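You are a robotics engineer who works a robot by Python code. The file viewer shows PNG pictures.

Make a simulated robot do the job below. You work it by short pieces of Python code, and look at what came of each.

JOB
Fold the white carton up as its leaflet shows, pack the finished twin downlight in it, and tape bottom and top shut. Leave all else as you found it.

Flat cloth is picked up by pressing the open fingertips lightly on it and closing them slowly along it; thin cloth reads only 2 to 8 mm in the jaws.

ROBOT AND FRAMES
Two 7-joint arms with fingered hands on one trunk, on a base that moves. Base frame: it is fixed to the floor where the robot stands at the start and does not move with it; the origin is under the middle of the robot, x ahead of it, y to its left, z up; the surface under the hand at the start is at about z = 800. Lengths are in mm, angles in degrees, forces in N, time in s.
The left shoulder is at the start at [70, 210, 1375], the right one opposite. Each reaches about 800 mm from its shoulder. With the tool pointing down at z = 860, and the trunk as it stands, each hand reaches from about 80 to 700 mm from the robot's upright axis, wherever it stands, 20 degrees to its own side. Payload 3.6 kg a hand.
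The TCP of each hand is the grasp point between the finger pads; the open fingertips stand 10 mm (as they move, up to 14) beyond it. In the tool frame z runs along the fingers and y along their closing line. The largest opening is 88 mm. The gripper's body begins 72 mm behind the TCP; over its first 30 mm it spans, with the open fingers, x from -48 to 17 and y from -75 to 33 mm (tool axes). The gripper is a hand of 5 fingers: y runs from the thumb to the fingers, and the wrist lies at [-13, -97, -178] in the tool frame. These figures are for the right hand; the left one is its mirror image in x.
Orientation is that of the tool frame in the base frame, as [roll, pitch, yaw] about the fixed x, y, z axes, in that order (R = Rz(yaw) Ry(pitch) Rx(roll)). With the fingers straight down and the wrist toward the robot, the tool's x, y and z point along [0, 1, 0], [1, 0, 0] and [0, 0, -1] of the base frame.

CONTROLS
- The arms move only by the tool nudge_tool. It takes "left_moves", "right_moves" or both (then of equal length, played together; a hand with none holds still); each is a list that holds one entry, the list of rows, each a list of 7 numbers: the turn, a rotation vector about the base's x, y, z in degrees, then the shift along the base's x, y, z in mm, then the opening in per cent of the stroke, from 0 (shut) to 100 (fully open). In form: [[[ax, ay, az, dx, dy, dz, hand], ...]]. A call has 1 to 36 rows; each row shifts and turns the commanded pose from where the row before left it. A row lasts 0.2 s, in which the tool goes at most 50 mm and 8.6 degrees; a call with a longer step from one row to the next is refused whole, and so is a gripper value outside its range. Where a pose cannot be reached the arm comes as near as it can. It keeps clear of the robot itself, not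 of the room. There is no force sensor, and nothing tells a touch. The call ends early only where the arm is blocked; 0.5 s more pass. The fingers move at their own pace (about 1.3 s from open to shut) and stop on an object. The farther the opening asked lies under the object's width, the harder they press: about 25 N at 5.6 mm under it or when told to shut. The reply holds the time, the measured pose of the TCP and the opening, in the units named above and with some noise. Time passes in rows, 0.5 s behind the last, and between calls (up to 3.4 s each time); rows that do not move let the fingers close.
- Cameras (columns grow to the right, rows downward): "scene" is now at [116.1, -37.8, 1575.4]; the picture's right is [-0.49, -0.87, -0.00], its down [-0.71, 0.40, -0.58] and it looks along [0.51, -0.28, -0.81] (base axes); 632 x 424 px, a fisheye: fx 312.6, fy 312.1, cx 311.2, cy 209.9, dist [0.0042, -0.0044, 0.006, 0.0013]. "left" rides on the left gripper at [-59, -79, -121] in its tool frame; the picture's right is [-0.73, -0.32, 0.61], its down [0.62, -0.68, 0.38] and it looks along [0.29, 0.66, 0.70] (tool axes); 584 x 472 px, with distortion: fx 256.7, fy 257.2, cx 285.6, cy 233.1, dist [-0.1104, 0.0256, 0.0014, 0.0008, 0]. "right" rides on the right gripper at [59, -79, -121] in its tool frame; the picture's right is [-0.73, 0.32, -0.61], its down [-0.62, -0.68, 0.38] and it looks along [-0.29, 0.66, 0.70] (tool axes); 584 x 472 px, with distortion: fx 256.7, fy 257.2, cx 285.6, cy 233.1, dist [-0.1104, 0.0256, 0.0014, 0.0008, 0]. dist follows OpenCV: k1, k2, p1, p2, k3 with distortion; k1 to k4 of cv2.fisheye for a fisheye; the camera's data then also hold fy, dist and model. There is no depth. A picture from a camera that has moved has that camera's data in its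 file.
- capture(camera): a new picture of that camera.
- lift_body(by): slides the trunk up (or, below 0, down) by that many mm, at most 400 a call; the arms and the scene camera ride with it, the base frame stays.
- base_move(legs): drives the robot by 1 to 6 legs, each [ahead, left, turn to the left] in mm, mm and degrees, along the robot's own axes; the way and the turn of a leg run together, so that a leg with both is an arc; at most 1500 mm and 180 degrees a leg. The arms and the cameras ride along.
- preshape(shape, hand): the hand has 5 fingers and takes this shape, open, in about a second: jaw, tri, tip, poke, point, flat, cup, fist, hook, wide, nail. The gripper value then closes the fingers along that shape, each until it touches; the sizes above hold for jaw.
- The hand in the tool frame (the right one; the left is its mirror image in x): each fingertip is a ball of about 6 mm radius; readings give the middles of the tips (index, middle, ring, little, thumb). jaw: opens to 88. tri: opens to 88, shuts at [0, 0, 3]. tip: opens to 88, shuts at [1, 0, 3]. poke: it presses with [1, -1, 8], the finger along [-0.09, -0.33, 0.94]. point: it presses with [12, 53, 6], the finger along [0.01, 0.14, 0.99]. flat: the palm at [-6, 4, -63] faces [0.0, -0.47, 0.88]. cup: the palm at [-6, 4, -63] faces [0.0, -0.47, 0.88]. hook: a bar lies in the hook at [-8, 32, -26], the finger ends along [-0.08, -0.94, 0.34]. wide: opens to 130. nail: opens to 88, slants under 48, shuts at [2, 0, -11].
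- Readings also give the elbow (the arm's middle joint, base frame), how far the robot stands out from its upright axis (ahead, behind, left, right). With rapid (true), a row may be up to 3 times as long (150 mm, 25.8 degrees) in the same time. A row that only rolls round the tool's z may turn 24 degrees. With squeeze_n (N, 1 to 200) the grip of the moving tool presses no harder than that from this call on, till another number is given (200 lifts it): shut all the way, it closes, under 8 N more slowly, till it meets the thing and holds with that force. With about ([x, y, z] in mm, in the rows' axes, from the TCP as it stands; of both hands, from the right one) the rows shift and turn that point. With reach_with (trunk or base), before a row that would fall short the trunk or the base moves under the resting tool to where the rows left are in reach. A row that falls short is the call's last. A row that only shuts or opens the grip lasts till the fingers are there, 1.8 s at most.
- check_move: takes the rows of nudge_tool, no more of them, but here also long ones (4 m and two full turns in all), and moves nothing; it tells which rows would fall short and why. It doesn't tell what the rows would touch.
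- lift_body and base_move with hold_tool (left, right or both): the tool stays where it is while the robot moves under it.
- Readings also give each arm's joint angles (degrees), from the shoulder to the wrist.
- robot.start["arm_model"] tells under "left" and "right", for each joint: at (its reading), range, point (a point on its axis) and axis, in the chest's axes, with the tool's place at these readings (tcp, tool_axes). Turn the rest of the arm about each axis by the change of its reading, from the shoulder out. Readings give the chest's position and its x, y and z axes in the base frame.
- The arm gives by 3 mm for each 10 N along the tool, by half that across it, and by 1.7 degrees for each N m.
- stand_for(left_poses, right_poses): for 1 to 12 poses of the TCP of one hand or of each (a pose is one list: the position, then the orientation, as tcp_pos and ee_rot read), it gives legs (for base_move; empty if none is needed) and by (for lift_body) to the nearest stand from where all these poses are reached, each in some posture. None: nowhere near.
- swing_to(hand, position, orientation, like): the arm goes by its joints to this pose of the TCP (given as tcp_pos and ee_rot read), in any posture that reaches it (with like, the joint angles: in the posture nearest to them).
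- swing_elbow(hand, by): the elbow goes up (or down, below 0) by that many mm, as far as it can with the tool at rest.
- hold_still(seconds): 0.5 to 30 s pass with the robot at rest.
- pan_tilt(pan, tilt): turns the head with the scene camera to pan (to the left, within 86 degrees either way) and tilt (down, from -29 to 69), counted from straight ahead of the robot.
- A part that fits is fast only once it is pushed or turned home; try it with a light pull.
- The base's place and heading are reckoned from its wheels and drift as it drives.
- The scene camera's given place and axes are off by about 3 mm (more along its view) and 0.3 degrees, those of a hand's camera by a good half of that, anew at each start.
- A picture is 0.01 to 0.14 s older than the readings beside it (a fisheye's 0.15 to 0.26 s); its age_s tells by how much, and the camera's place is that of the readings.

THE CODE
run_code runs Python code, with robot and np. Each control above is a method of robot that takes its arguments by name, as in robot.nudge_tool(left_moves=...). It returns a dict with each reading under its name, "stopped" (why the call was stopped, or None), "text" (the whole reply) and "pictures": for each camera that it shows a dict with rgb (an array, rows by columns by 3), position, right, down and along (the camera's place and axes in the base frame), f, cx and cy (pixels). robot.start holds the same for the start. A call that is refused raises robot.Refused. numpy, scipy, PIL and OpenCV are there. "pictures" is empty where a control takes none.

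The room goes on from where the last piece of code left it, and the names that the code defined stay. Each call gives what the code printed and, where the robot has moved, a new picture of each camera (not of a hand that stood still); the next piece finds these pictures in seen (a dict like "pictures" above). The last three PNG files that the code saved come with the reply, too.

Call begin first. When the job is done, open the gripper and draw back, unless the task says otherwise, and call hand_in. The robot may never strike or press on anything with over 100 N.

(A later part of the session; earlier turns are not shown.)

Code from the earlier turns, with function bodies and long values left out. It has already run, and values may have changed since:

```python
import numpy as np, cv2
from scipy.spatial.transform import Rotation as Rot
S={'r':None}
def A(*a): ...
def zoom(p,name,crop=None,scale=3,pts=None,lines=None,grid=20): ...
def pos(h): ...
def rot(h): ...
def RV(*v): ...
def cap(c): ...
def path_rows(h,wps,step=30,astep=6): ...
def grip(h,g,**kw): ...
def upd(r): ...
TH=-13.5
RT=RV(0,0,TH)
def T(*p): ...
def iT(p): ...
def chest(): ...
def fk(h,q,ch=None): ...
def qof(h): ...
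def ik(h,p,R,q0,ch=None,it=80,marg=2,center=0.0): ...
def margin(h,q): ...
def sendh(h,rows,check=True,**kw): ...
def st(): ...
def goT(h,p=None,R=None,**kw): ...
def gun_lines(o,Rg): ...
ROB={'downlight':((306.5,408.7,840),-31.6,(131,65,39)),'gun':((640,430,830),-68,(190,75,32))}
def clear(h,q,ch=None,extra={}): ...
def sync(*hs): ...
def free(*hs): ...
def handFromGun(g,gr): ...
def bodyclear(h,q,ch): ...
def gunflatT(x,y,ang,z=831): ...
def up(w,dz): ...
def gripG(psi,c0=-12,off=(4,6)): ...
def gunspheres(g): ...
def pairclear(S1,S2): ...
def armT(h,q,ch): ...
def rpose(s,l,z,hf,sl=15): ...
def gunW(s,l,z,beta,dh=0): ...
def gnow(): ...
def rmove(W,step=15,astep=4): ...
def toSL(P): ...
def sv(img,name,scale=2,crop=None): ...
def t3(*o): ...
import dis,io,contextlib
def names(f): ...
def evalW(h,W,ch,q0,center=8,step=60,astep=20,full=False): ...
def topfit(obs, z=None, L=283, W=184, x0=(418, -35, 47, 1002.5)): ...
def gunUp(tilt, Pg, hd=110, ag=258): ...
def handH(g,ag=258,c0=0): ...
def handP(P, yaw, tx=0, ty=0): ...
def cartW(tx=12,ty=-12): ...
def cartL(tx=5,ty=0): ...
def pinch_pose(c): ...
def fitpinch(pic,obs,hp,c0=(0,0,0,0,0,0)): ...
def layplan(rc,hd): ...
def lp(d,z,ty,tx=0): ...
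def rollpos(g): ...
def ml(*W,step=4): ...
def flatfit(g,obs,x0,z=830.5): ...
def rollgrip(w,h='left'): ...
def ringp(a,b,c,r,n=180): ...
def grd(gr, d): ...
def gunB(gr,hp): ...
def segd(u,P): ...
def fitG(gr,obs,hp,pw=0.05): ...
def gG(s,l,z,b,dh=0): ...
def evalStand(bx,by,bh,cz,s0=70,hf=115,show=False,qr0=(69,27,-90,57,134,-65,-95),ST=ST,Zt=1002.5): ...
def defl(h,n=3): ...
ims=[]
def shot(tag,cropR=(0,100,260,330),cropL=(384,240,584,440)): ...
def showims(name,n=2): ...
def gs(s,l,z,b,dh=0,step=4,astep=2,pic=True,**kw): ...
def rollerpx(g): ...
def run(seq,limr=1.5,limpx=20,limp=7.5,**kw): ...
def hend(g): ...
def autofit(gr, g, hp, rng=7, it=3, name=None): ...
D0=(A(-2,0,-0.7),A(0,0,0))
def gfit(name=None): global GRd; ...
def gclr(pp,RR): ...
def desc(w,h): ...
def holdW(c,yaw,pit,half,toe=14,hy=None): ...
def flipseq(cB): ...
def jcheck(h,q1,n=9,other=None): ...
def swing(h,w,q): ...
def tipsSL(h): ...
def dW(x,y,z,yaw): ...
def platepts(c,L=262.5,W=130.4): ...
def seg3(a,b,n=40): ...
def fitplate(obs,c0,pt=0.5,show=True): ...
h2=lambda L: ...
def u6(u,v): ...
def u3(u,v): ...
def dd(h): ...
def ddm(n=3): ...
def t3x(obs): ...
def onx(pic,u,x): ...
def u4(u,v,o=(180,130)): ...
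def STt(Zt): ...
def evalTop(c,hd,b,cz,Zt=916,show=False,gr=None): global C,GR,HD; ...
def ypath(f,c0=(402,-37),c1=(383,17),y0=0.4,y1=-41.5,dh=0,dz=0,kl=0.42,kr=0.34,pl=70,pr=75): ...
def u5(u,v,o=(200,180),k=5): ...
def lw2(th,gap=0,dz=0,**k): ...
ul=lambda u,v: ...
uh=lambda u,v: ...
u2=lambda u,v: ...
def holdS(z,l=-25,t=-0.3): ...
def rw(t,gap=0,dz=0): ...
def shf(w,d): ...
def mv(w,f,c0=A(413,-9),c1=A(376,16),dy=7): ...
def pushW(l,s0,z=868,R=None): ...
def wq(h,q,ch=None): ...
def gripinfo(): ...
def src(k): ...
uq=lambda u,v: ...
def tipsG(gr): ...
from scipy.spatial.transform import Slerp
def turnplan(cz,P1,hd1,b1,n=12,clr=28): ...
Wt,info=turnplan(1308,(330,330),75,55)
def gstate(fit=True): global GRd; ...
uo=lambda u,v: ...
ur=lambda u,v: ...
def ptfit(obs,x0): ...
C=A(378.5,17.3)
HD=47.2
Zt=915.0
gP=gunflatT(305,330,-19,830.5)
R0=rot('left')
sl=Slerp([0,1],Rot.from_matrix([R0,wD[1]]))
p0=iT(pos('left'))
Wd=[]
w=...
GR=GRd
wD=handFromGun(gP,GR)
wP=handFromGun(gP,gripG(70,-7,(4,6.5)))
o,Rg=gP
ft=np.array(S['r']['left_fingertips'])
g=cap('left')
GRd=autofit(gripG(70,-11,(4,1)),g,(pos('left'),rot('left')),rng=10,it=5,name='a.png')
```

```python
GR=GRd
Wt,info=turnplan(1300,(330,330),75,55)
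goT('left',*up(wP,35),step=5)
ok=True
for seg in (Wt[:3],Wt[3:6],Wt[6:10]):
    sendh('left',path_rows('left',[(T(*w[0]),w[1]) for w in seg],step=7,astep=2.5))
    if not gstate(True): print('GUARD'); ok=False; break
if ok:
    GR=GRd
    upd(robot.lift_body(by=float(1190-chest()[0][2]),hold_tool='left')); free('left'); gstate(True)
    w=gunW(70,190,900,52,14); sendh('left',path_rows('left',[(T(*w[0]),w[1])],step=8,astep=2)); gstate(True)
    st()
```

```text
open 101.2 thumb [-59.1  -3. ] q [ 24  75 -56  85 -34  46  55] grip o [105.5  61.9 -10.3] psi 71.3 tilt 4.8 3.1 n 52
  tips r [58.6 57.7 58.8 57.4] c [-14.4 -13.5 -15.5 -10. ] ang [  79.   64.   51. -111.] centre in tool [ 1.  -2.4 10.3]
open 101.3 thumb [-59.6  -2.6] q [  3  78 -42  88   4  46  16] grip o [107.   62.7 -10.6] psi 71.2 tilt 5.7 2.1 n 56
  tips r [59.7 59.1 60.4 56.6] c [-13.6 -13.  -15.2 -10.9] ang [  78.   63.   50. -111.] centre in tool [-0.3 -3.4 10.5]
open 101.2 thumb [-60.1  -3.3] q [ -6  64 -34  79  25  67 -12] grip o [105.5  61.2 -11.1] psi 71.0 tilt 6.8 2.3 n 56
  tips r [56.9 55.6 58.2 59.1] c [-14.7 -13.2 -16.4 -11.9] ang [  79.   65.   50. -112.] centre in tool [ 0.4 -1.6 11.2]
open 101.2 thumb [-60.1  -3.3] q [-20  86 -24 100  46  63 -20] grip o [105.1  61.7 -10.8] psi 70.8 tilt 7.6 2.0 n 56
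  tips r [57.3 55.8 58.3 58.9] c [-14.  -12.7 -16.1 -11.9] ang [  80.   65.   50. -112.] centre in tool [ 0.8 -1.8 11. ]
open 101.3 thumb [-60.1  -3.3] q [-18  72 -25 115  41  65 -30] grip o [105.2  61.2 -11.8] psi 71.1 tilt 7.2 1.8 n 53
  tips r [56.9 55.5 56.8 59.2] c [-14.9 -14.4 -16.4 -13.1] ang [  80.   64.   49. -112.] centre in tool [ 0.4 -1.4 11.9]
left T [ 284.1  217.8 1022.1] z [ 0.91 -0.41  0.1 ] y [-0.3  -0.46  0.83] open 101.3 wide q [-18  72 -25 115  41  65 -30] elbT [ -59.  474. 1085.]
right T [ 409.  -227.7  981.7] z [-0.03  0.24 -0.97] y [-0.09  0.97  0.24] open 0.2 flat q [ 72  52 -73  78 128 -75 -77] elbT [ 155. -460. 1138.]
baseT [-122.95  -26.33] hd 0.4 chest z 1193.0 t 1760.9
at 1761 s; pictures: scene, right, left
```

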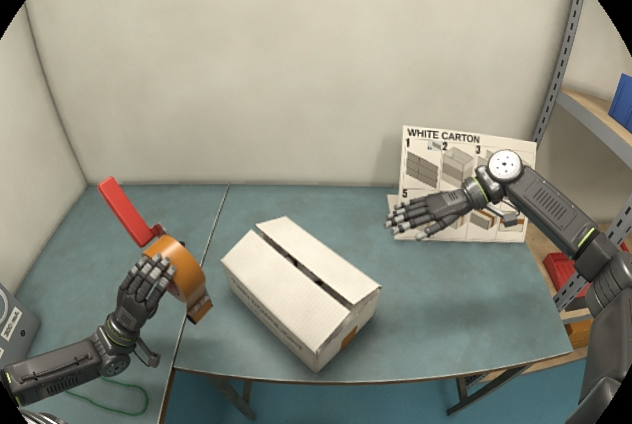

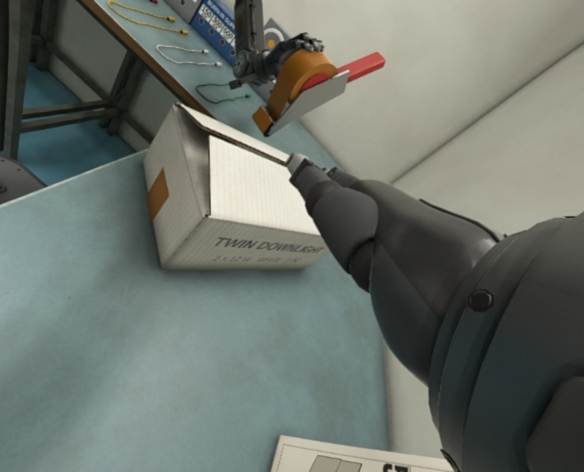

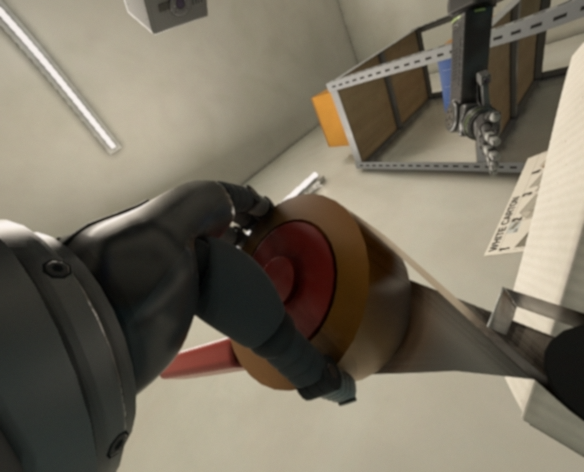

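```python
GR=GRd
for seg in ([(60,150,972,56,6),(20,10,976,62,0)],[(-100,0,974,80,0),(-180,0,965,97,-1)],[(-186,0,915,112,-1.5),(-182,0,868,124,-2)]):
    sendh('left',path_rows('left',[(T(*w[0]),w[1]) for w in [gunW(*k) for k in seg]],step=9,astep=2.5))
    if not gstate(True) or GRd[0][2]<-16.5: print('GUARD'); break
    GR=GRd
print(gnow()); st()
```

```text
open 100.9 thumb [-60.1  -3.3] q [ 27  48 -45 113  19  34 -11] grip o [105.5  61.4 -12.3] psi 71.1 tilt 8.9 2.4 n 55
  tips r [57.2 55.9 57.  58.9] c [-15.7 -14.9 -18.1 -13. ] ang [  80.   65.   49. -112.] centre in tool [-0.2 -1.9 12.4]
open 101.2 thumb [-60.1  -3.3] q [ 31  30 -74 133 -10  -7 -38] grip o [105.7  62.2 -12.5] psi 70.9 tilt 10.3 1.9 n 55
  tips r [57.4 56.7 57.7 58.1] c [-15.2 -14.8 -18.4 -13.6] ang [  81.   65.   49. -112.] centre in tool [-0.4 -2.6 12.6]
open 101.3 thumb [-59.1  -3.5] q [ 31  28 -88 118 -24  -4 -52] grip o [106.9  61.4 -14.4] psi 71.4 tilt 11.1 1.9 n 53
  tips r [57.5 55.8 59.2 57.4] c [-16.6 -16.7 -21.3 -15.6] ang [  79.   62.   49. -111.] centre in tool [-2.3 -2.3 14.2]
{'s': np.float64(-183.0), 'l': np.float64(0.9), 'z': np.float64(865.6), 'beta': np.float64(123.3), 'open': 101.3}
left T [ 166.2 -184.7  921.5] z [ 0.64 -0.75  0.16] y [-0.71 -0.66 -0.25] open 101.3 wide q [ 31  28 -88 118 -24  -4 -52] elbT [ 92. 305. 949.]
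right T [ 409.6 -228.3  982.2] z [-0.03  0.24 -0.97] y [-0.09  0.97  0.24] open 0.2 flat q [ 72  52 -73  78 128 -75 -77] elbT [ 155. -458. 1137.]
baseT [-122.95  -26.33] hd 0.4 chest z 1193.2 t 1777.9
at 1778 s; pictures: scene, left
```

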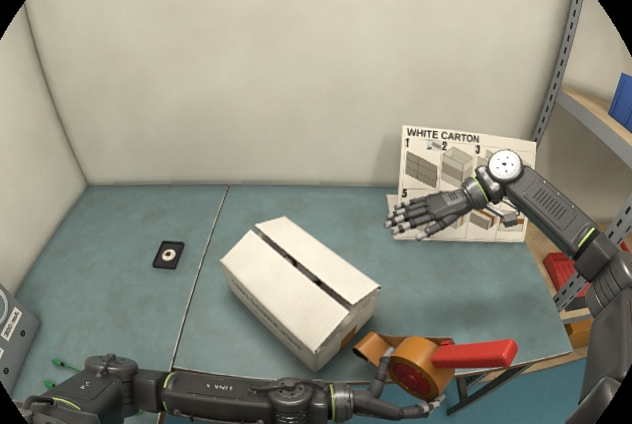

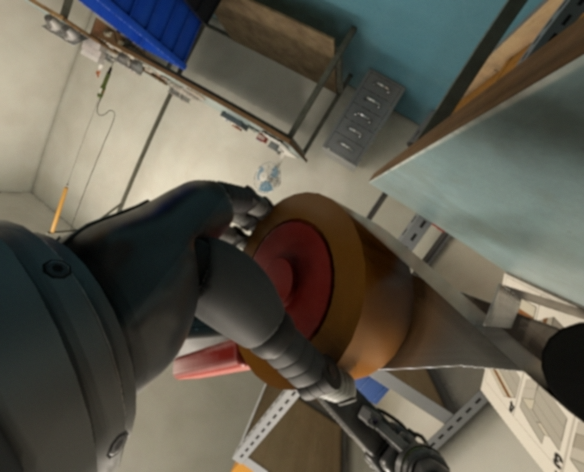

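```python
GR=GRd
for s0,hf in ((5,100),(20,100),(20,90),(30,105)):
    RW=[(iT(pos('right')),rot('right')),rpose(s0,0,975,hf,14),rpose(s0,5,Zt-5.5,hf,14)]
    rr=evalW('right',RW,chest(),qof('right'),center=0,full=True); qr=rr[-1][0]; SR=armT('right',qr,chest())
    print(s0,hf,np.round(qr),[round(k[2]) for k in rr],[round(pairclear(gunspheres(gG(s,0,z,b)),SR)) for s,z,b in ((-150,Zt-58,150),(-149,Zt-30,145),(-149,Zt-15,135),(-150,Zt,120),(-153,Zt+15,112),(-141,Zt+15,92),(-115,Zt+11,65))],clear('right',qr)[:2])
q=qof('left')
for s,z,b in ((-170,Zt-58,150),(-147,Zt-58,150),(-149,Zt-30,145),(-149,Zt-15,135),(-153,Zt+15,112),(-141,Zt+15,92),(-115,Zt+11,65)):
    w=gunW(s,0,z,b,-2); q,e=ik('left',T(*w[0]),w[1],q); print(s,z-Zt,b,np.round(q),round(e,1),round(margin('left',q)),round(bodyclear('left',q,chest())),clear('left',q)[:2])
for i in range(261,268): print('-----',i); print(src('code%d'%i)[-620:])
```

```text
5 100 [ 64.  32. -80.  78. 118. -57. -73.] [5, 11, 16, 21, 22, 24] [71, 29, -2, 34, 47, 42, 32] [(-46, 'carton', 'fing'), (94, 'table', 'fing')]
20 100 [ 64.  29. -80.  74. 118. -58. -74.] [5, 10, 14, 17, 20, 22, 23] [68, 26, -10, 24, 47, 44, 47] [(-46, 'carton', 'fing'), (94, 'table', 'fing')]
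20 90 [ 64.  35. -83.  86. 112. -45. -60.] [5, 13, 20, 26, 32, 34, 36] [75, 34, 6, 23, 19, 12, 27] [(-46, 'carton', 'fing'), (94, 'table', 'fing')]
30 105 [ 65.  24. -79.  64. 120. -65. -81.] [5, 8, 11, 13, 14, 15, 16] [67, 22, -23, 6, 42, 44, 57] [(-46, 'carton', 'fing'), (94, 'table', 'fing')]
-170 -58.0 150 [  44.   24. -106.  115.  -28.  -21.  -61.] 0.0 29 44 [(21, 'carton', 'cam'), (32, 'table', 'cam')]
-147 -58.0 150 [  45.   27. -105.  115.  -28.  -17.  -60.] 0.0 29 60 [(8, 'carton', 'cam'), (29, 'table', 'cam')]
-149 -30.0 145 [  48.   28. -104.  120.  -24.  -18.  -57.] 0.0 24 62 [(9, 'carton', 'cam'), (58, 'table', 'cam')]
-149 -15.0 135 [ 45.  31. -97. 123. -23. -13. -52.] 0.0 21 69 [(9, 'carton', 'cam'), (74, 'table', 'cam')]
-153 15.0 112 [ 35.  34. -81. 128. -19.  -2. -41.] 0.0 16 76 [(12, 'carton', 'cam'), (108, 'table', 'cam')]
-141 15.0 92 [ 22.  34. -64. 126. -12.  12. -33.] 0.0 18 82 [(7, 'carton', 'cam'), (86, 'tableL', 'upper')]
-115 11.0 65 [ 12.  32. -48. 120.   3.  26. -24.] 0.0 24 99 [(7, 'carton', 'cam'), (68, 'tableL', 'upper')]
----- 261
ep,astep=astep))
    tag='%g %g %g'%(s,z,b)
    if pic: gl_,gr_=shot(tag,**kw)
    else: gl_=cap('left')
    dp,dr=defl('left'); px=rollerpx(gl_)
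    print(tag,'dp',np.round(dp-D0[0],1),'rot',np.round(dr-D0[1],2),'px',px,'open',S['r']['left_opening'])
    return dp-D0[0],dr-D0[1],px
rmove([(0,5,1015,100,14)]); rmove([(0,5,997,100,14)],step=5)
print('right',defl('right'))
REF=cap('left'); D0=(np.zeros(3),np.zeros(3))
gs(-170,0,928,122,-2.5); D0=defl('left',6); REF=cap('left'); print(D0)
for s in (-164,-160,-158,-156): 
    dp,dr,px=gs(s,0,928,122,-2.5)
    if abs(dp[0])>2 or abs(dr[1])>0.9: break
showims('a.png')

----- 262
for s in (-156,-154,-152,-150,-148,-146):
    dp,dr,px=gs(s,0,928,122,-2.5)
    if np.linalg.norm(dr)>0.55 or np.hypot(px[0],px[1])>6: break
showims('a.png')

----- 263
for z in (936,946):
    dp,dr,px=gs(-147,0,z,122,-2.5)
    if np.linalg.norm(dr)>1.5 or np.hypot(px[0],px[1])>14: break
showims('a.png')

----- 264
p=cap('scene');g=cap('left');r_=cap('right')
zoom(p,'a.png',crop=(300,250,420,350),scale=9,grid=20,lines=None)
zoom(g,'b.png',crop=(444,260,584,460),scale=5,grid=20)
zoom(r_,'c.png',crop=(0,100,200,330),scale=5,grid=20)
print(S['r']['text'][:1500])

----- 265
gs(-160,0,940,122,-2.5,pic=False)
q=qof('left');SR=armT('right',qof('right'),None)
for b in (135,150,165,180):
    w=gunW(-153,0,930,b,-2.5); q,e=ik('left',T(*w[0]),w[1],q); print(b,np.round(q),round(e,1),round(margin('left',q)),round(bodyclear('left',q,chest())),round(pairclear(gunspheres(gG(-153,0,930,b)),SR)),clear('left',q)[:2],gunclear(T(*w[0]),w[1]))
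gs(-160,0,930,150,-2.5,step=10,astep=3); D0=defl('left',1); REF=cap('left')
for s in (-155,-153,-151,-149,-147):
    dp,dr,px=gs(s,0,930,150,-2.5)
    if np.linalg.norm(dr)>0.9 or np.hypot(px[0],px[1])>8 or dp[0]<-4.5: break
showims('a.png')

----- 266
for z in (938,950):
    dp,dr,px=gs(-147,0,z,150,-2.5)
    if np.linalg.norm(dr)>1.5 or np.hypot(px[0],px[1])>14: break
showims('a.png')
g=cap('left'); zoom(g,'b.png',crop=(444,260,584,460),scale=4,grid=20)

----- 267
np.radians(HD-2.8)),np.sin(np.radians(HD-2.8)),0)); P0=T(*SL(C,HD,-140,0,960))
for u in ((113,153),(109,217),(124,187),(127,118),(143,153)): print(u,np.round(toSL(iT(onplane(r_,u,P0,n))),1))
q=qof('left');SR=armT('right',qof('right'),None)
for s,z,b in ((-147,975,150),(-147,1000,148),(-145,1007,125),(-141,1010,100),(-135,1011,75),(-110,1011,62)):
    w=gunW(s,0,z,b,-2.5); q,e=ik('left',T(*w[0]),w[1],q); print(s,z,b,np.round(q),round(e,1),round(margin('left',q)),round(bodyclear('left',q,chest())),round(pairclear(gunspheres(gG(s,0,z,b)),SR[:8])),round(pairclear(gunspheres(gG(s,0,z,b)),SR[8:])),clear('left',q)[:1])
at 1778 s; pictures: none, as the robot has not moved
```

```python
ROB['carton']=((C[0],C[1],858.5),HD,(142,92.5,56.5))
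def sched(kind):
    if kind==0: P=[(-147,Zt-58,150),(-147,Zt-5,148),(-150,Zt+12,112),(-141,Zt+15,92),(-115,Zt+11,62)]
    if kind==1: P=[(-147,Zt-58,150),(-147,Zt-45,148),(-147,Zt-35,118),(-150,Zt+12,110),(-141,Zt+15,92),(-115,Zt+11,62)]
    o=[]
    for a,b in zip(P[:-1],P[1:]):
        o+=[A(*a)*(1-t)+A(*b)*t for t in np.linspace(0,1,6)]
    return o
for s0,hf in ((5,100),(0,95),(-10,100),(10,92),(0,110)):
    RW=[(iT(pos('right')),rot('right')),rpose(s0,0,975,hf,14),rpose(s0,5,Zt-5.5,hf,14)]
    qr=evalW('right',RW,chest(),qof('right'),center=0,full=True)[-1][0]; SR=armT('right',qr,chest())
    for kind in (0,1):
        d=[(round(pairclear(gunspheres(gG(s,0,z,b)),SR[:6])),round(pairclear(gunspheres(gG(s,0,z,b)),SR[6:12])),round(pairclear(gunspheres(gG(s,0,z,b)),SR[12:]))) for s,z,b in sched(kind)]
        print(s0,hf,kind,np.min(d,0),np.round(iT(fk('right',qr)[2][3])))
q=qof('left')
for s,z,b in ((-147,Zt-58,150),(-147,Zt-35,118),(-150,Zt+12,110),(-141,Zt+15,92),(-115,Zt+11,62),(0,Zt+11,55),(149,Zt-58,27)):
    w=gunW(s,0,z,b,0); q,e=ik('left',T(*w[0]),w[1],q,center=3); print(s,z-Zt,b,np.round(q),round(e,1),round(margin('left',q)),clear('left',q)[:2])
```

```text
5 100 0 [-8 50 32] [ 201. -375. 1076.]
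5 100 1 [15 50 32] [ 201. -375. 1076.]
0 95 0 [ 4 45 27] [ 190. -394. 1078.]
0 95 1 [26 45 27] [ 190. -394. 1078.]
-10 100 0 [ 1 52 17] [ 193. -389. 1077.]
-10 100 1 [23 52 17] [ 193. -389. 1077.]
10 92 0 [ 4 40 18] [ 191. -393. 1078.]
10 92 1 [26 40 18] [ 191. -393. 1078.]
0 110 0 [-27  52  29] [ 216. -344. 1077.]
0 110 1 [-1 52 29] [ 216. -344. 1077.]
-147 -58.0 150 [  41.   27. -102.  115.  -23.  -19.  -66.] 0.0 29 [(9, 'carton', 'cam'), (29, 'table', 'cam')]
-147 -35.0 118 [ 29.  32. -81. 120. -19.   1. -52.] 0.0 24 [(10, 'carton', 'cam'), (57, 'table', 'cam')]
-150 12.0 110 [ 31.  33. -78. 127. -14.  -2. -46.] 0.0 17 [(14, 'carton', 'cam'), (99, 'tableL', 'upper')]
-141 15.0 92 [ 21.  33. -64. 126.  -8.   9. -39.] 0.0 18 [(13, 'carton', 'cam'), (82, 'tableL', 'upper')]
-115 11.0 62 [ 10.  31. -47. 120.   8.  25. -28.] 0.0 24 [(12, 'carton', 'cam'), (64, 'tableL', 'upper')]
0 11.0 55 [ 18.  39. -42. 106.  16.  38. -14.] 0.0 38 [(13, 'carton', 'cam'), (99, 'tableL', 'upper')]
149 -58.0 27 [ 32.  30. -41.  53.  21.  65.  20.] 0.0 16 [(5, 'tableL', 'hand'), (7, 'carton', 'cam')]
at 1778 s; pictures: none, as the robot has not moved
```

```python
free('right')
rmove([(0,-5,978,95,14)],step=18)
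sync('right')
rmove([(0,5,925,95,14)],step=8); rmove([(0,5,Zt-4.5,95,14)],step=4)
print(dd('right'))
gstate(True)
gr_=cap('right'); sv(gr_,'a.png',3,crop=(0,0,330,330))
gh=cap('scene'); sv(gh,'b.png',4,crop=(200,190,480,410))
```

```text
Rtips [[-19.5, 2.7, 980.2], [0.3, -3.8, 977.5], [9.5, -21.6, 979.6], [10.6, -47.5, 986.6], [-62.5, -9.0, 990.0]] [ 69  39 -78  90 116 -56 -59] armclr 25
Rtips [[-18.3, 10.1, 928.8], [3.4, 4.6, 928.6], [11.2, -13.5, 930.7], [12.3, -40.8, 934.8], [-61.0, -2.5, 937.7]] [ 64  37 -80  87 115 -52 -65] armclr 15
Rtips [[-17.3, 11.9, 919.3], [3.9, 6.4, 918.0], [12.4, -11.1, 920.5], [12.7, -39.0, 924.0], [-60.7, -0.9, 926.4]] [ 62  36 -79  85 116 -52 -67] armclr 12
(array([1.1, 2.1, 4. ]), array([ 1.4, -0.2,  0.3]))
open 101.0 thumb [-59.1  -3.5] q [ 31  28 -88 119 -24  -4 -52] grip o [107.1  61.3 -14.6] psi 71.4 tilt 12.5 2.1 n 54
  tips r [57.5 56.2 59.1 57.4] c [-16.8 -17.1 -22.7 -15.6] ang [  78.   62.   49. -111.] centre in tool [-3.  -2.3 14.2]
at 1784 s; pictures: scene, right, a.png, b.png
```

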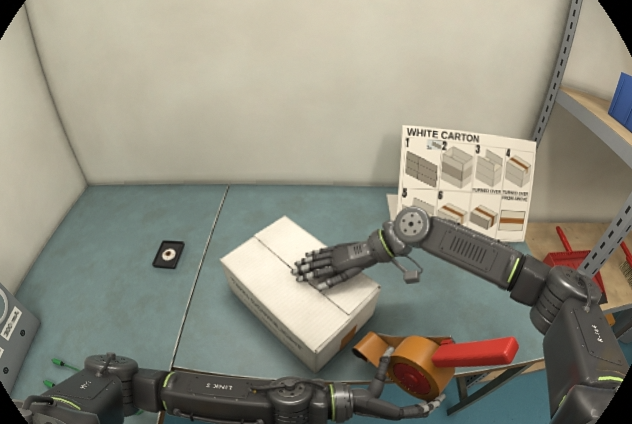

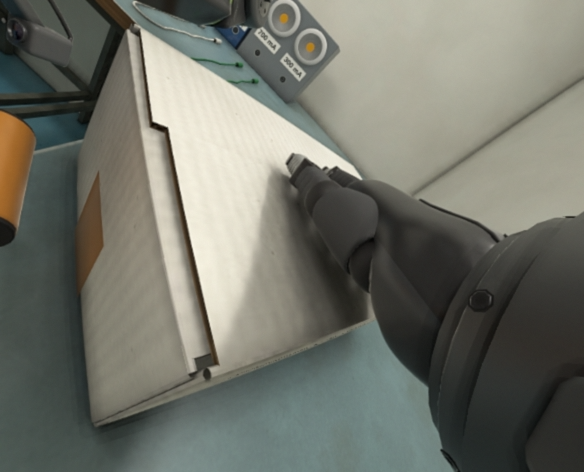

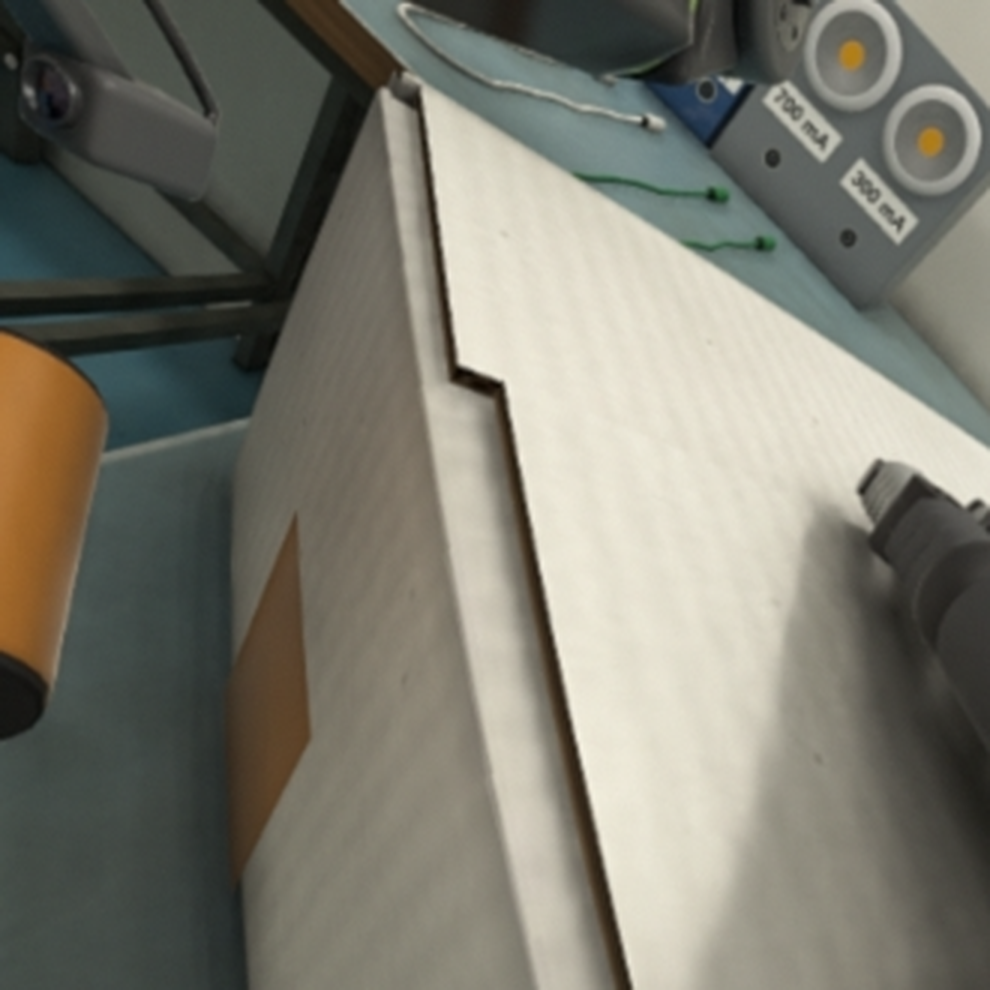

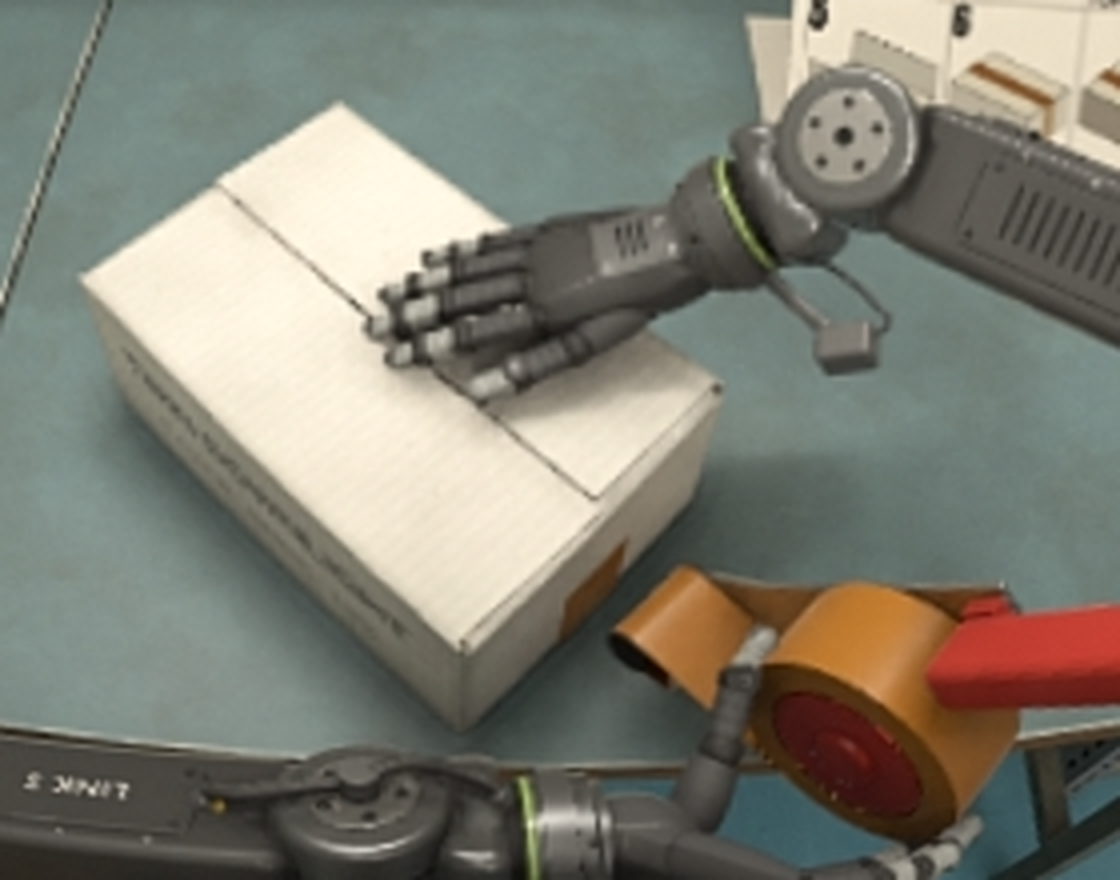

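```python
GR=GRd
kw=dict(cropR=(0,80,200,330),cropL=(384,220,584,440))
def gs2(s,l,z,b,dh=0,step=4,astep=2,pic=True,fit=True):
    global GRd
    w=gunW(s,l,z,b,dh); sendh('left',path_rows('left',[(T(*w[0]),w[1])],step=step,astep=astep))
    tag='%g %g %g %g'%(s,l,z-Zt,b)
    gl_=shot(tag,**kw)[0] if pic else cap('left')
    dp,dr=defl('left',1); dp=dp-D0[0]; dr=dr-D0[1]
    with contextlib.redirect_stdout(io.StringIO()): GRd=autofit(GRd,gl_,(pos('left'),rot('left')),rng=6,it=3)
    ftp=np.array(S['r']['left_fingertips']); cs=np.array([(GRd[0]+GRd[1]@f)[2] for f in ftp[[0,1,2,4]]])
    o,Rg=gunB(GRd,(pos('left'),rot('left'))); ax=RV(0,0,-HD)@iT(Rg[:,2])
    tl=np.degrees(np.arcsin(-GRd[1][2,0]))
    print(tag,'| dp',np.round(dp,1),'rot',np.round(dr,2),'| roller',np.round(toSL(iT(o)).ravel()-A(0,0,Zt),1),'axis s,z',np.round(np.degrees(ax[[0,2]]),1),'| tilt %.1f psi %.1f'%(tl,np.degrees(np.arctan2(GRd[1][1,1],GRd[1][0,1]))),'c',np.round(cs),S['r']['left_opening'])
    return dp,dr,cs,tl
sync('left'); D0=(np.zeros(3),np.zeros(3)); ims.clear()
gs2(-161,0,856,147,1,step=10,astep=3,pic=False); D0=(A(0,0,0),defl('left',1)[1])
for s in (-155,-152,-149.5,-147,-145):
    dp,dr,cs,tl=gs2(s,0,856,147,1)
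    if np.linalg.norm(dr)>0.75 or dp[0]<-4.5: break
sA=s
showims('a.png')
```

```text
-161 0 -59 147 | dp [ 0.4  0.6 -0.7] rot [-0.39 -0.21  0.14] | roller [-159.7    0.7  -59. ] axis s,z [0.9 0.5] | tilt 12.2 psi 72.8 c [-16. -17. -21. -15.] 101.3
-155 0 -59 147 | dp [ 0.8 -0.3  0.4] rot [0.15 0.05 0.05] | roller [-154.6    0.1  -57.2] axis s,z [0.7 0.8] | tilt 11.7 psi 71.4 c [-16. -16. -21. -15.] 101.2
-152 0 -59 147 | dp [-0.9 -0.2  0. ] rot [0.13 0.17 0.02] | roller [-153.1    0.6  -56.9] axis s,z [0.5 1. ] | tilt 11.5 psi 71.4 c [-15. -15. -20. -14.] 101.3
-149.5 0 -59 147 | dp [-3.1 -1.  -1.1] rot [0.13 0.17 0.02] | roller [-152.9    0.4  -57.8] axis s,z [0.5 0.5] | tilt 11.9 psi 71.6 c [-15. -14. -19. -14.] 101.3
-147 0 -59 147 | dp [-3.6 -0.5 -0.2] rot [0.07 0.4  0.08] | roller [-150.8   -0.2  -57.2] axis s,z [0.  0.6] | tilt 11.5 psi 71.7 c [-14. -14. -19. -14.] 101.0
-145 0 -59 147 | dp [-3.5  0.4  0.6] rot [ 0.07  0.4  -0.02] | roller [-149.5    0.4  -57.3] axis s,z [-0.1  0.9] | tilt 11.3 psi 71.3 c [-15. -14. -19. -14.] 101.0
at 1791 s; pictures: scene, right, left, a.png
```

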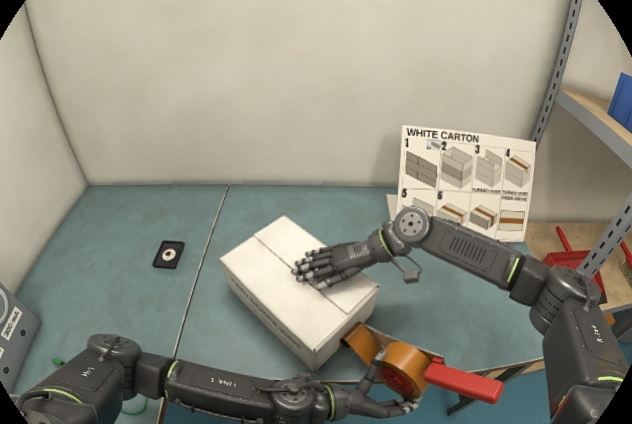

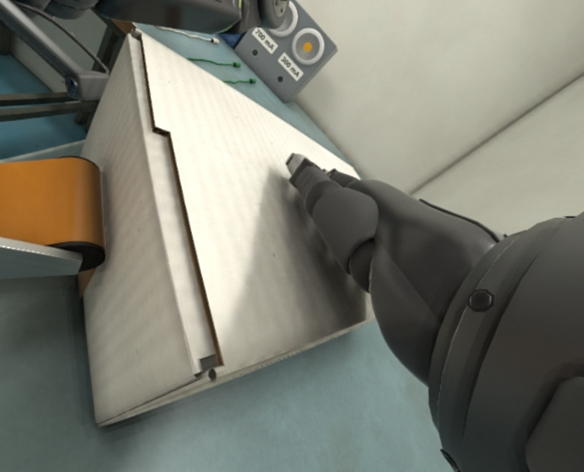

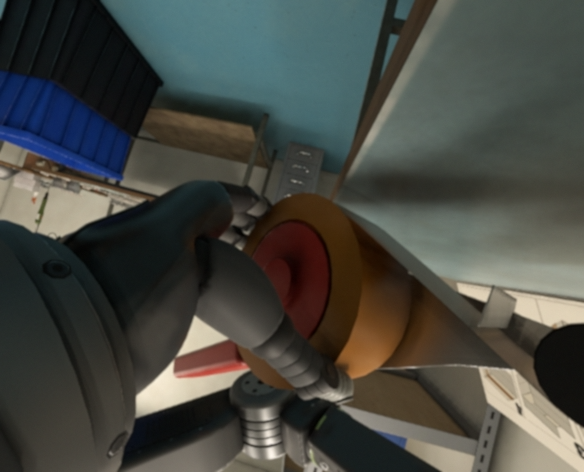

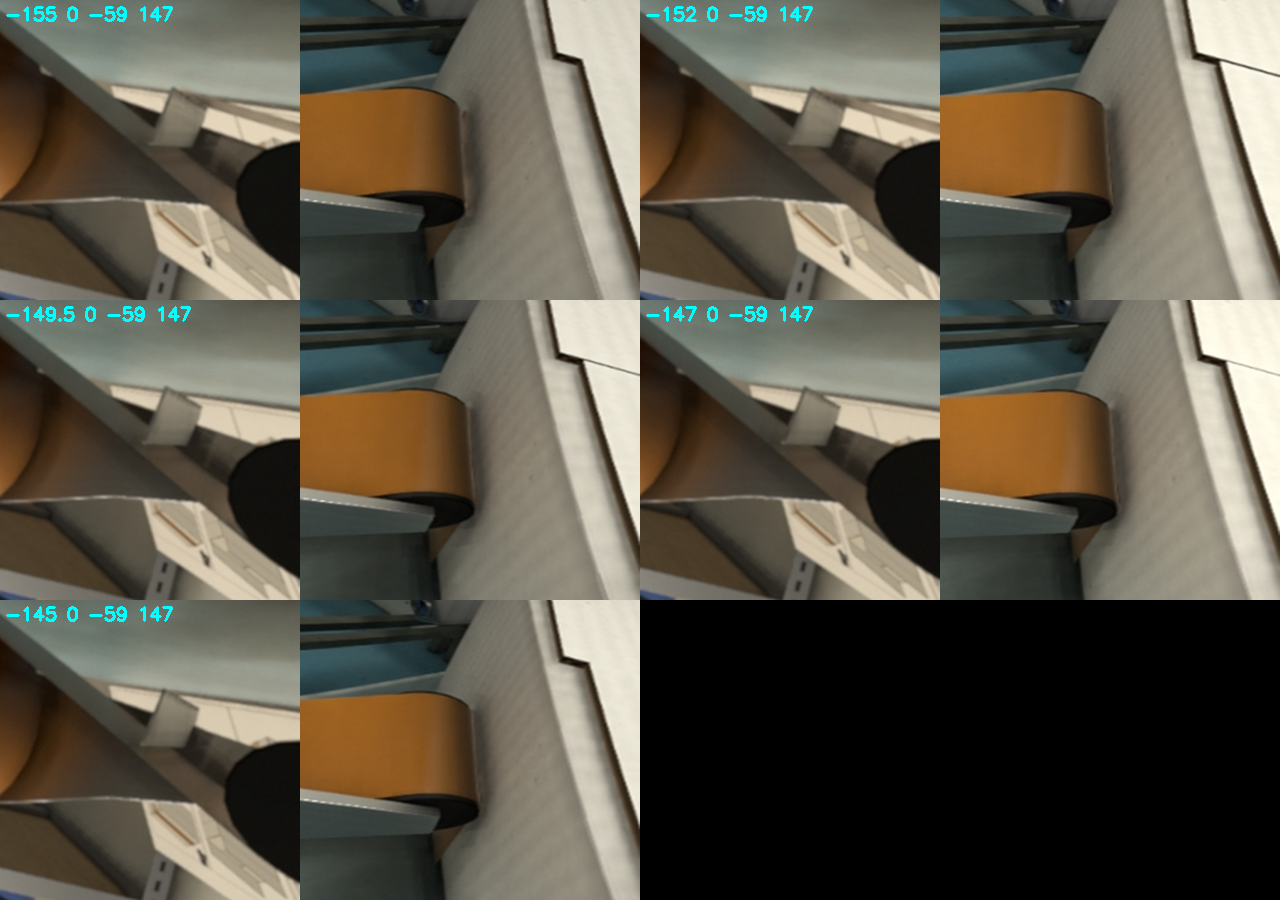

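```python
for k in ((-146,0,862,148,1),(-146.5,0,868,149,1),(-146.5,0,876,149,1)):
    dp,dr,cs,tl=gs2(*k)
    if np.linalg.norm(dr)>1.5 or cs[[0,1,3]].min()<-21: print('GUARD');break
showims('a.png')
g=cap('left'); zoom(g,'b.png',crop=(424,240,584,440),scale=4,grid=20)
```

```text
-146 0 -53 148 | dp [-4.1  0.1 -0.8] rot [ 0.01  0.68 -0.26] | roller [-149.5    0.1  -54.9] axis s,z [0.  0.1] | tilt 12.1 psi 72.5 c [-15. -14. -19. -14.] 101.0
-146.5 0 -47 149 | dp [-3.   1.  -1.4] rot [ 0.2   0.44 -0.44] | roller [-150.8   -0.3  -47. ] axis s,z [-0.5  0.7] | tilt 11.4 psi 71.7 c [-15. -15. -19. -14.] 100.3
-146.5 0 -39 149 | dp [-3.5 -0.6 -0.6] rot [ 0.26  0.42 -0.52] | roller [-149.5   -2.   -38.6] axis s,z [-0.4  1.4] | tilt 10.9 psi 71.3 c [-16. -16. -20. -14.] 100.0
at 1793 s; pictures: scene, left, a.png, b.png
```

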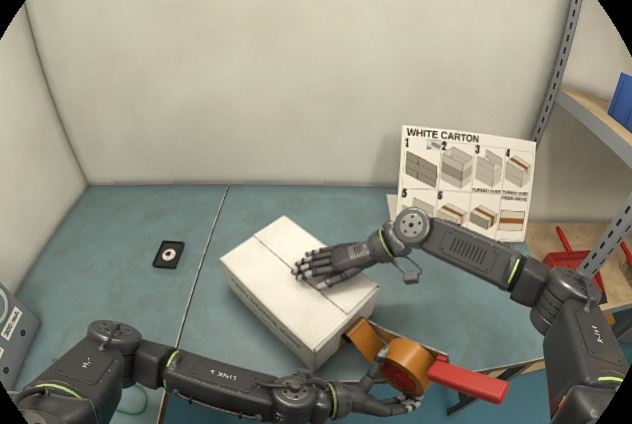

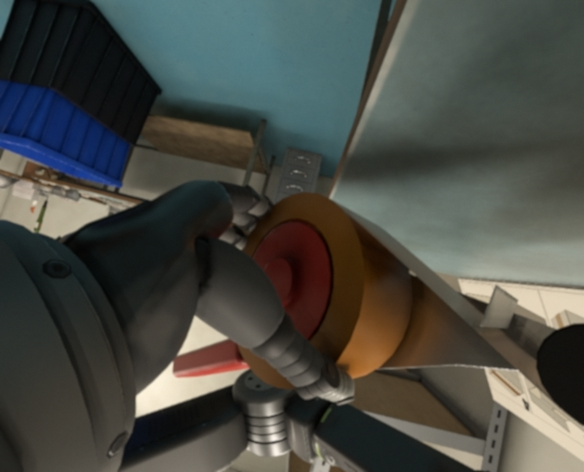

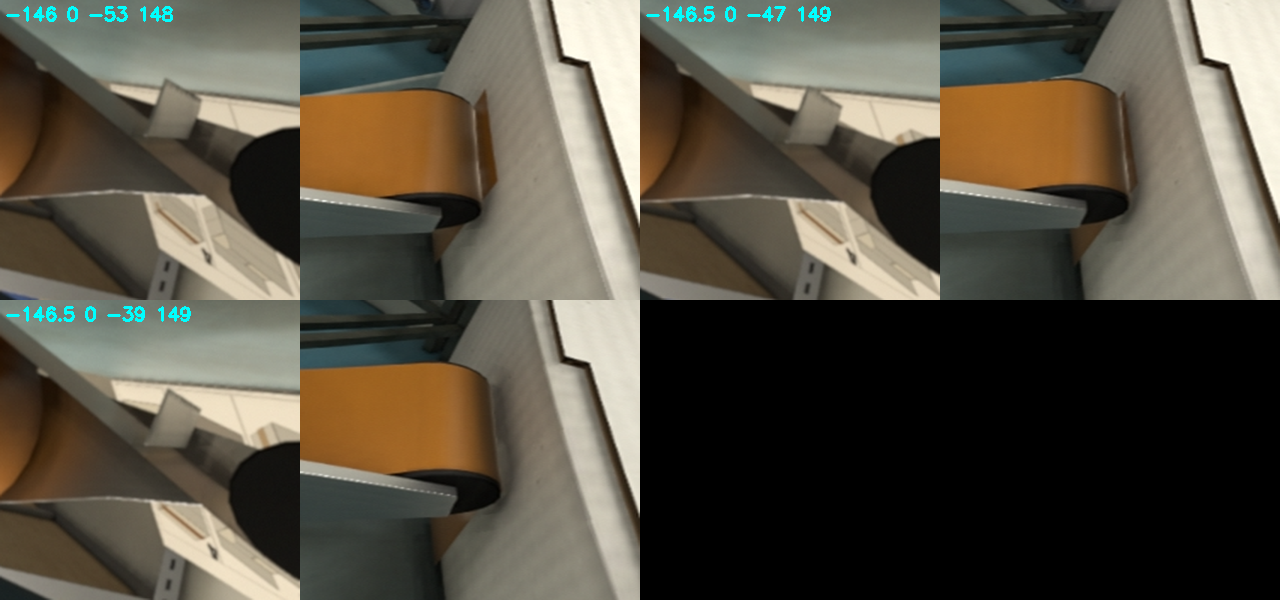

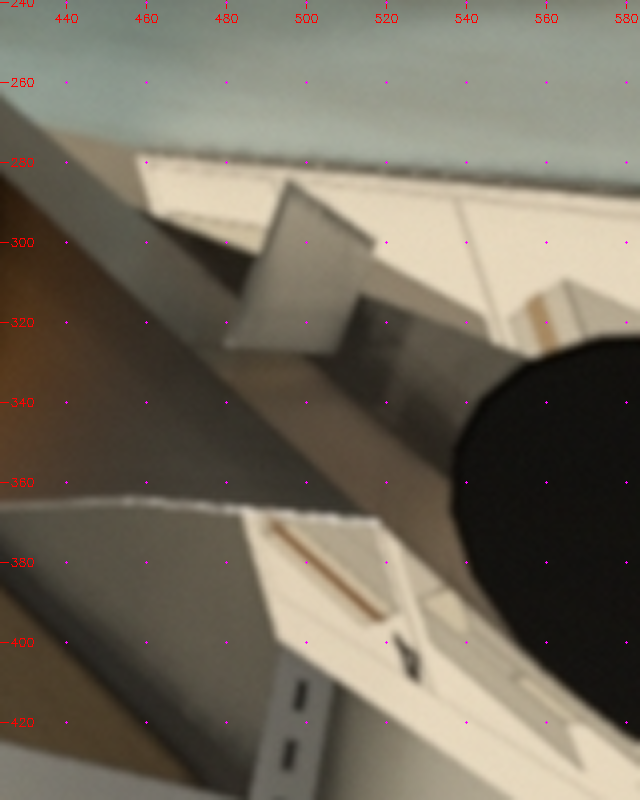

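```python
for k in ((-147,1,884,136,1),(-147,2.5,892,122,1),(-147,4,902,115,1),(-147.5,4,911,112,1)):
    dp,dr,cs,tl=gs2(*k)
    if np.linalg.norm(dr)>1.5 or cs[[0,1,3]].min()<-21: print('GUARD');break
showims('a.png')
```

```text
-147 1 -31 136 | dp [-2.8  0.  -0.6] rot [ 0.16  0.57 -0.09] | roller [-150.1   -0.2  -31.6] axis s,z [-0.2  0.4] | tilt 11.8 psi 71.3 c [-15. -15. -20. -14.] 101.4
-147 2.5 -23 122 | dp [-2.3 -0.6  0.2] rot [ 0.24  0.53 -0.03] | roller [-151.8    2.   -24.4] axis s,z [ 0.3 -0.1] | tilt 12.5 psi 72.3 c [-16. -16. -20. -15.] 100.7
-147 4 -13 115 | dp [-2.8  0.4 -0.9] rot [ 0.34  0.81 -0.11] | roller [-151.3    5.5  -14. ] axis s,z [ 0.7 -0.9] | tilt 13.4 psi 72.0 c [-15. -17. -22. -15.] 101.1
-147.5 4 -4 112 | dp [-0.9  0.4 -0.3] rot [0.24 0.94 0.14] | roller [-150.5    5.9   -6.1] axis s,z [1.  0.2] | tilt 12.4 psi 72.1 c [-15. -16. -21. -13.] 101.2
at 1802 s; pictures: scene, right, left, a.png
```

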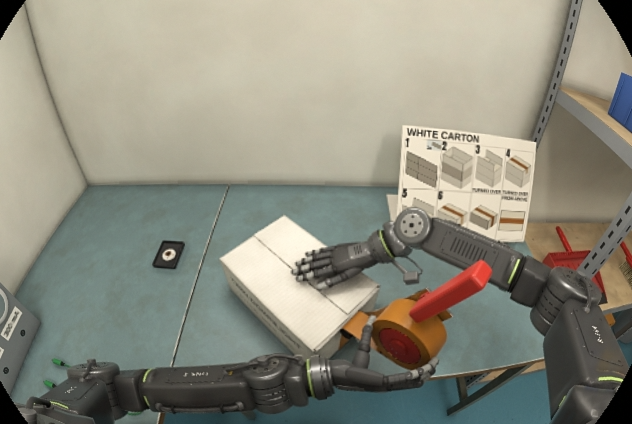

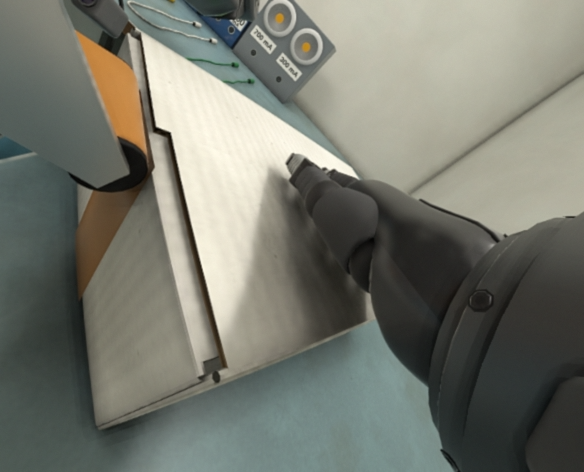

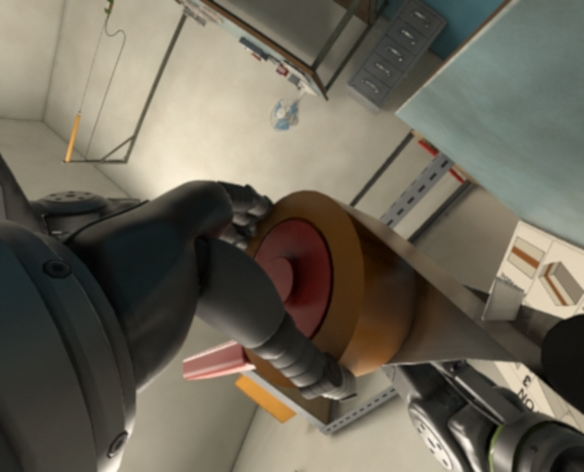

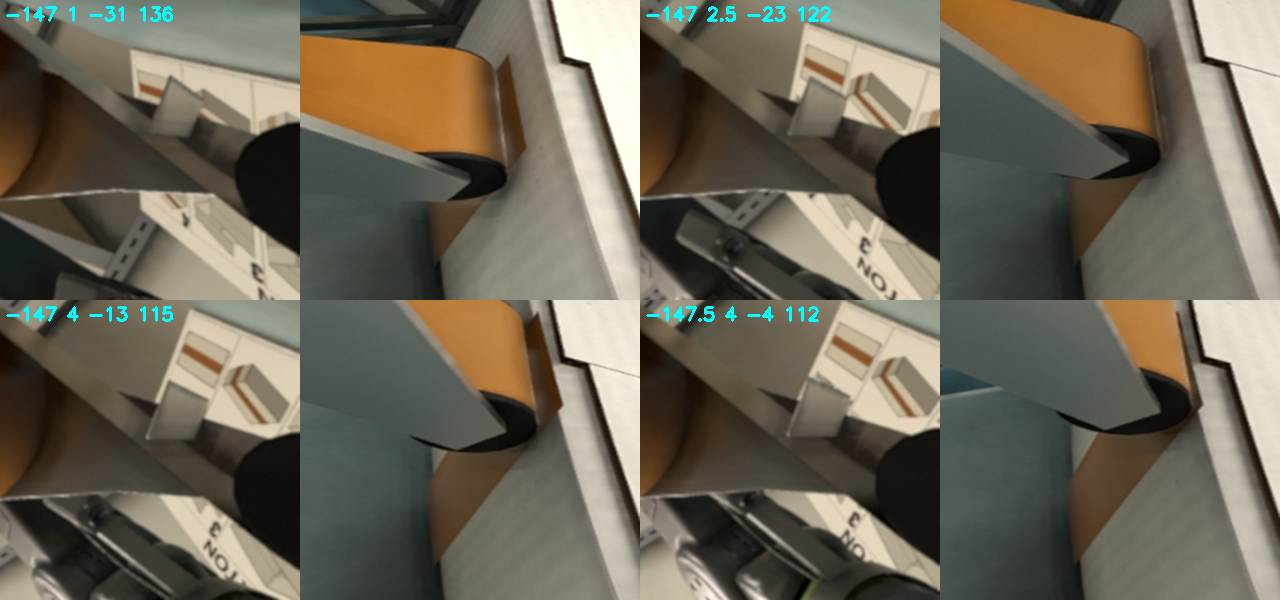

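```python
kw=dict(cropR=(40,0,280,230),cropL=(384,220,584,440))
for k in ((-149,4,921,110,1),(-148,1,932,104,0.5),(-139,-2,933,86,0),(-129,-3,932,66,0),(-129,-3,928,62,0)):
    dp,dr,cs,tl=gs2(*k)
    if np.linalg.norm(dr)>1.6 or cs[[0,1,3]].min()<-21: print('GUARD');break
showims('a.png')
```

```text
-149 4 6 110 | dp [-2.1 -1.  -0.1] rot [ 0.05 -0.26  0.26] | roller [-150.8    7.3    3.2] axis s,z [ 2.3 -0.5] | tilt 13.3 psi 73.3 c [-17. -17. -22. -13.] 101.2
-148 1 17 104 | dp [-0.   0.2 -1.2] rot [-0.02  0.16  0.28] | roller [-148.4    4.3   15.5] axis s,z [ 0.3 -2.4] | tilt 15.3 psi 72.1 c [-17. -17. -24. -16.] 99.9
-139 -2 18 86 | dp [-0.4  0.4 -0.8] rot [0.   0.07 0.35] | roller [-140.3    2.1   16.9] axis s,z [-1.2 -2.3] | tilt 15.6 psi 72.2 c [-16. -17. -23. -15.] 99.8
-129 -3 17 66 | dp [0.3 0.6 0.7] rot [0.19 0.08 0.27] | roller [-129.2    0.2   16.2] axis s,z [-1.7 -1.8] | tilt 15.3 psi 72.1 c [-17. -18. -24. -16.] 99.7
-129 -3 13 62 | dp [-0.6 -0.1 -1. ] rot [ 0.27 -0.11  0.25] | roller [-129.5    0.4   12.7] axis s,z [-1.5 -1.7] | tilt 15.1 psi 72.2 c [-17. -18. -23. -15.] 99.7
at 1812 s; pictures: scene, left, a.png
```

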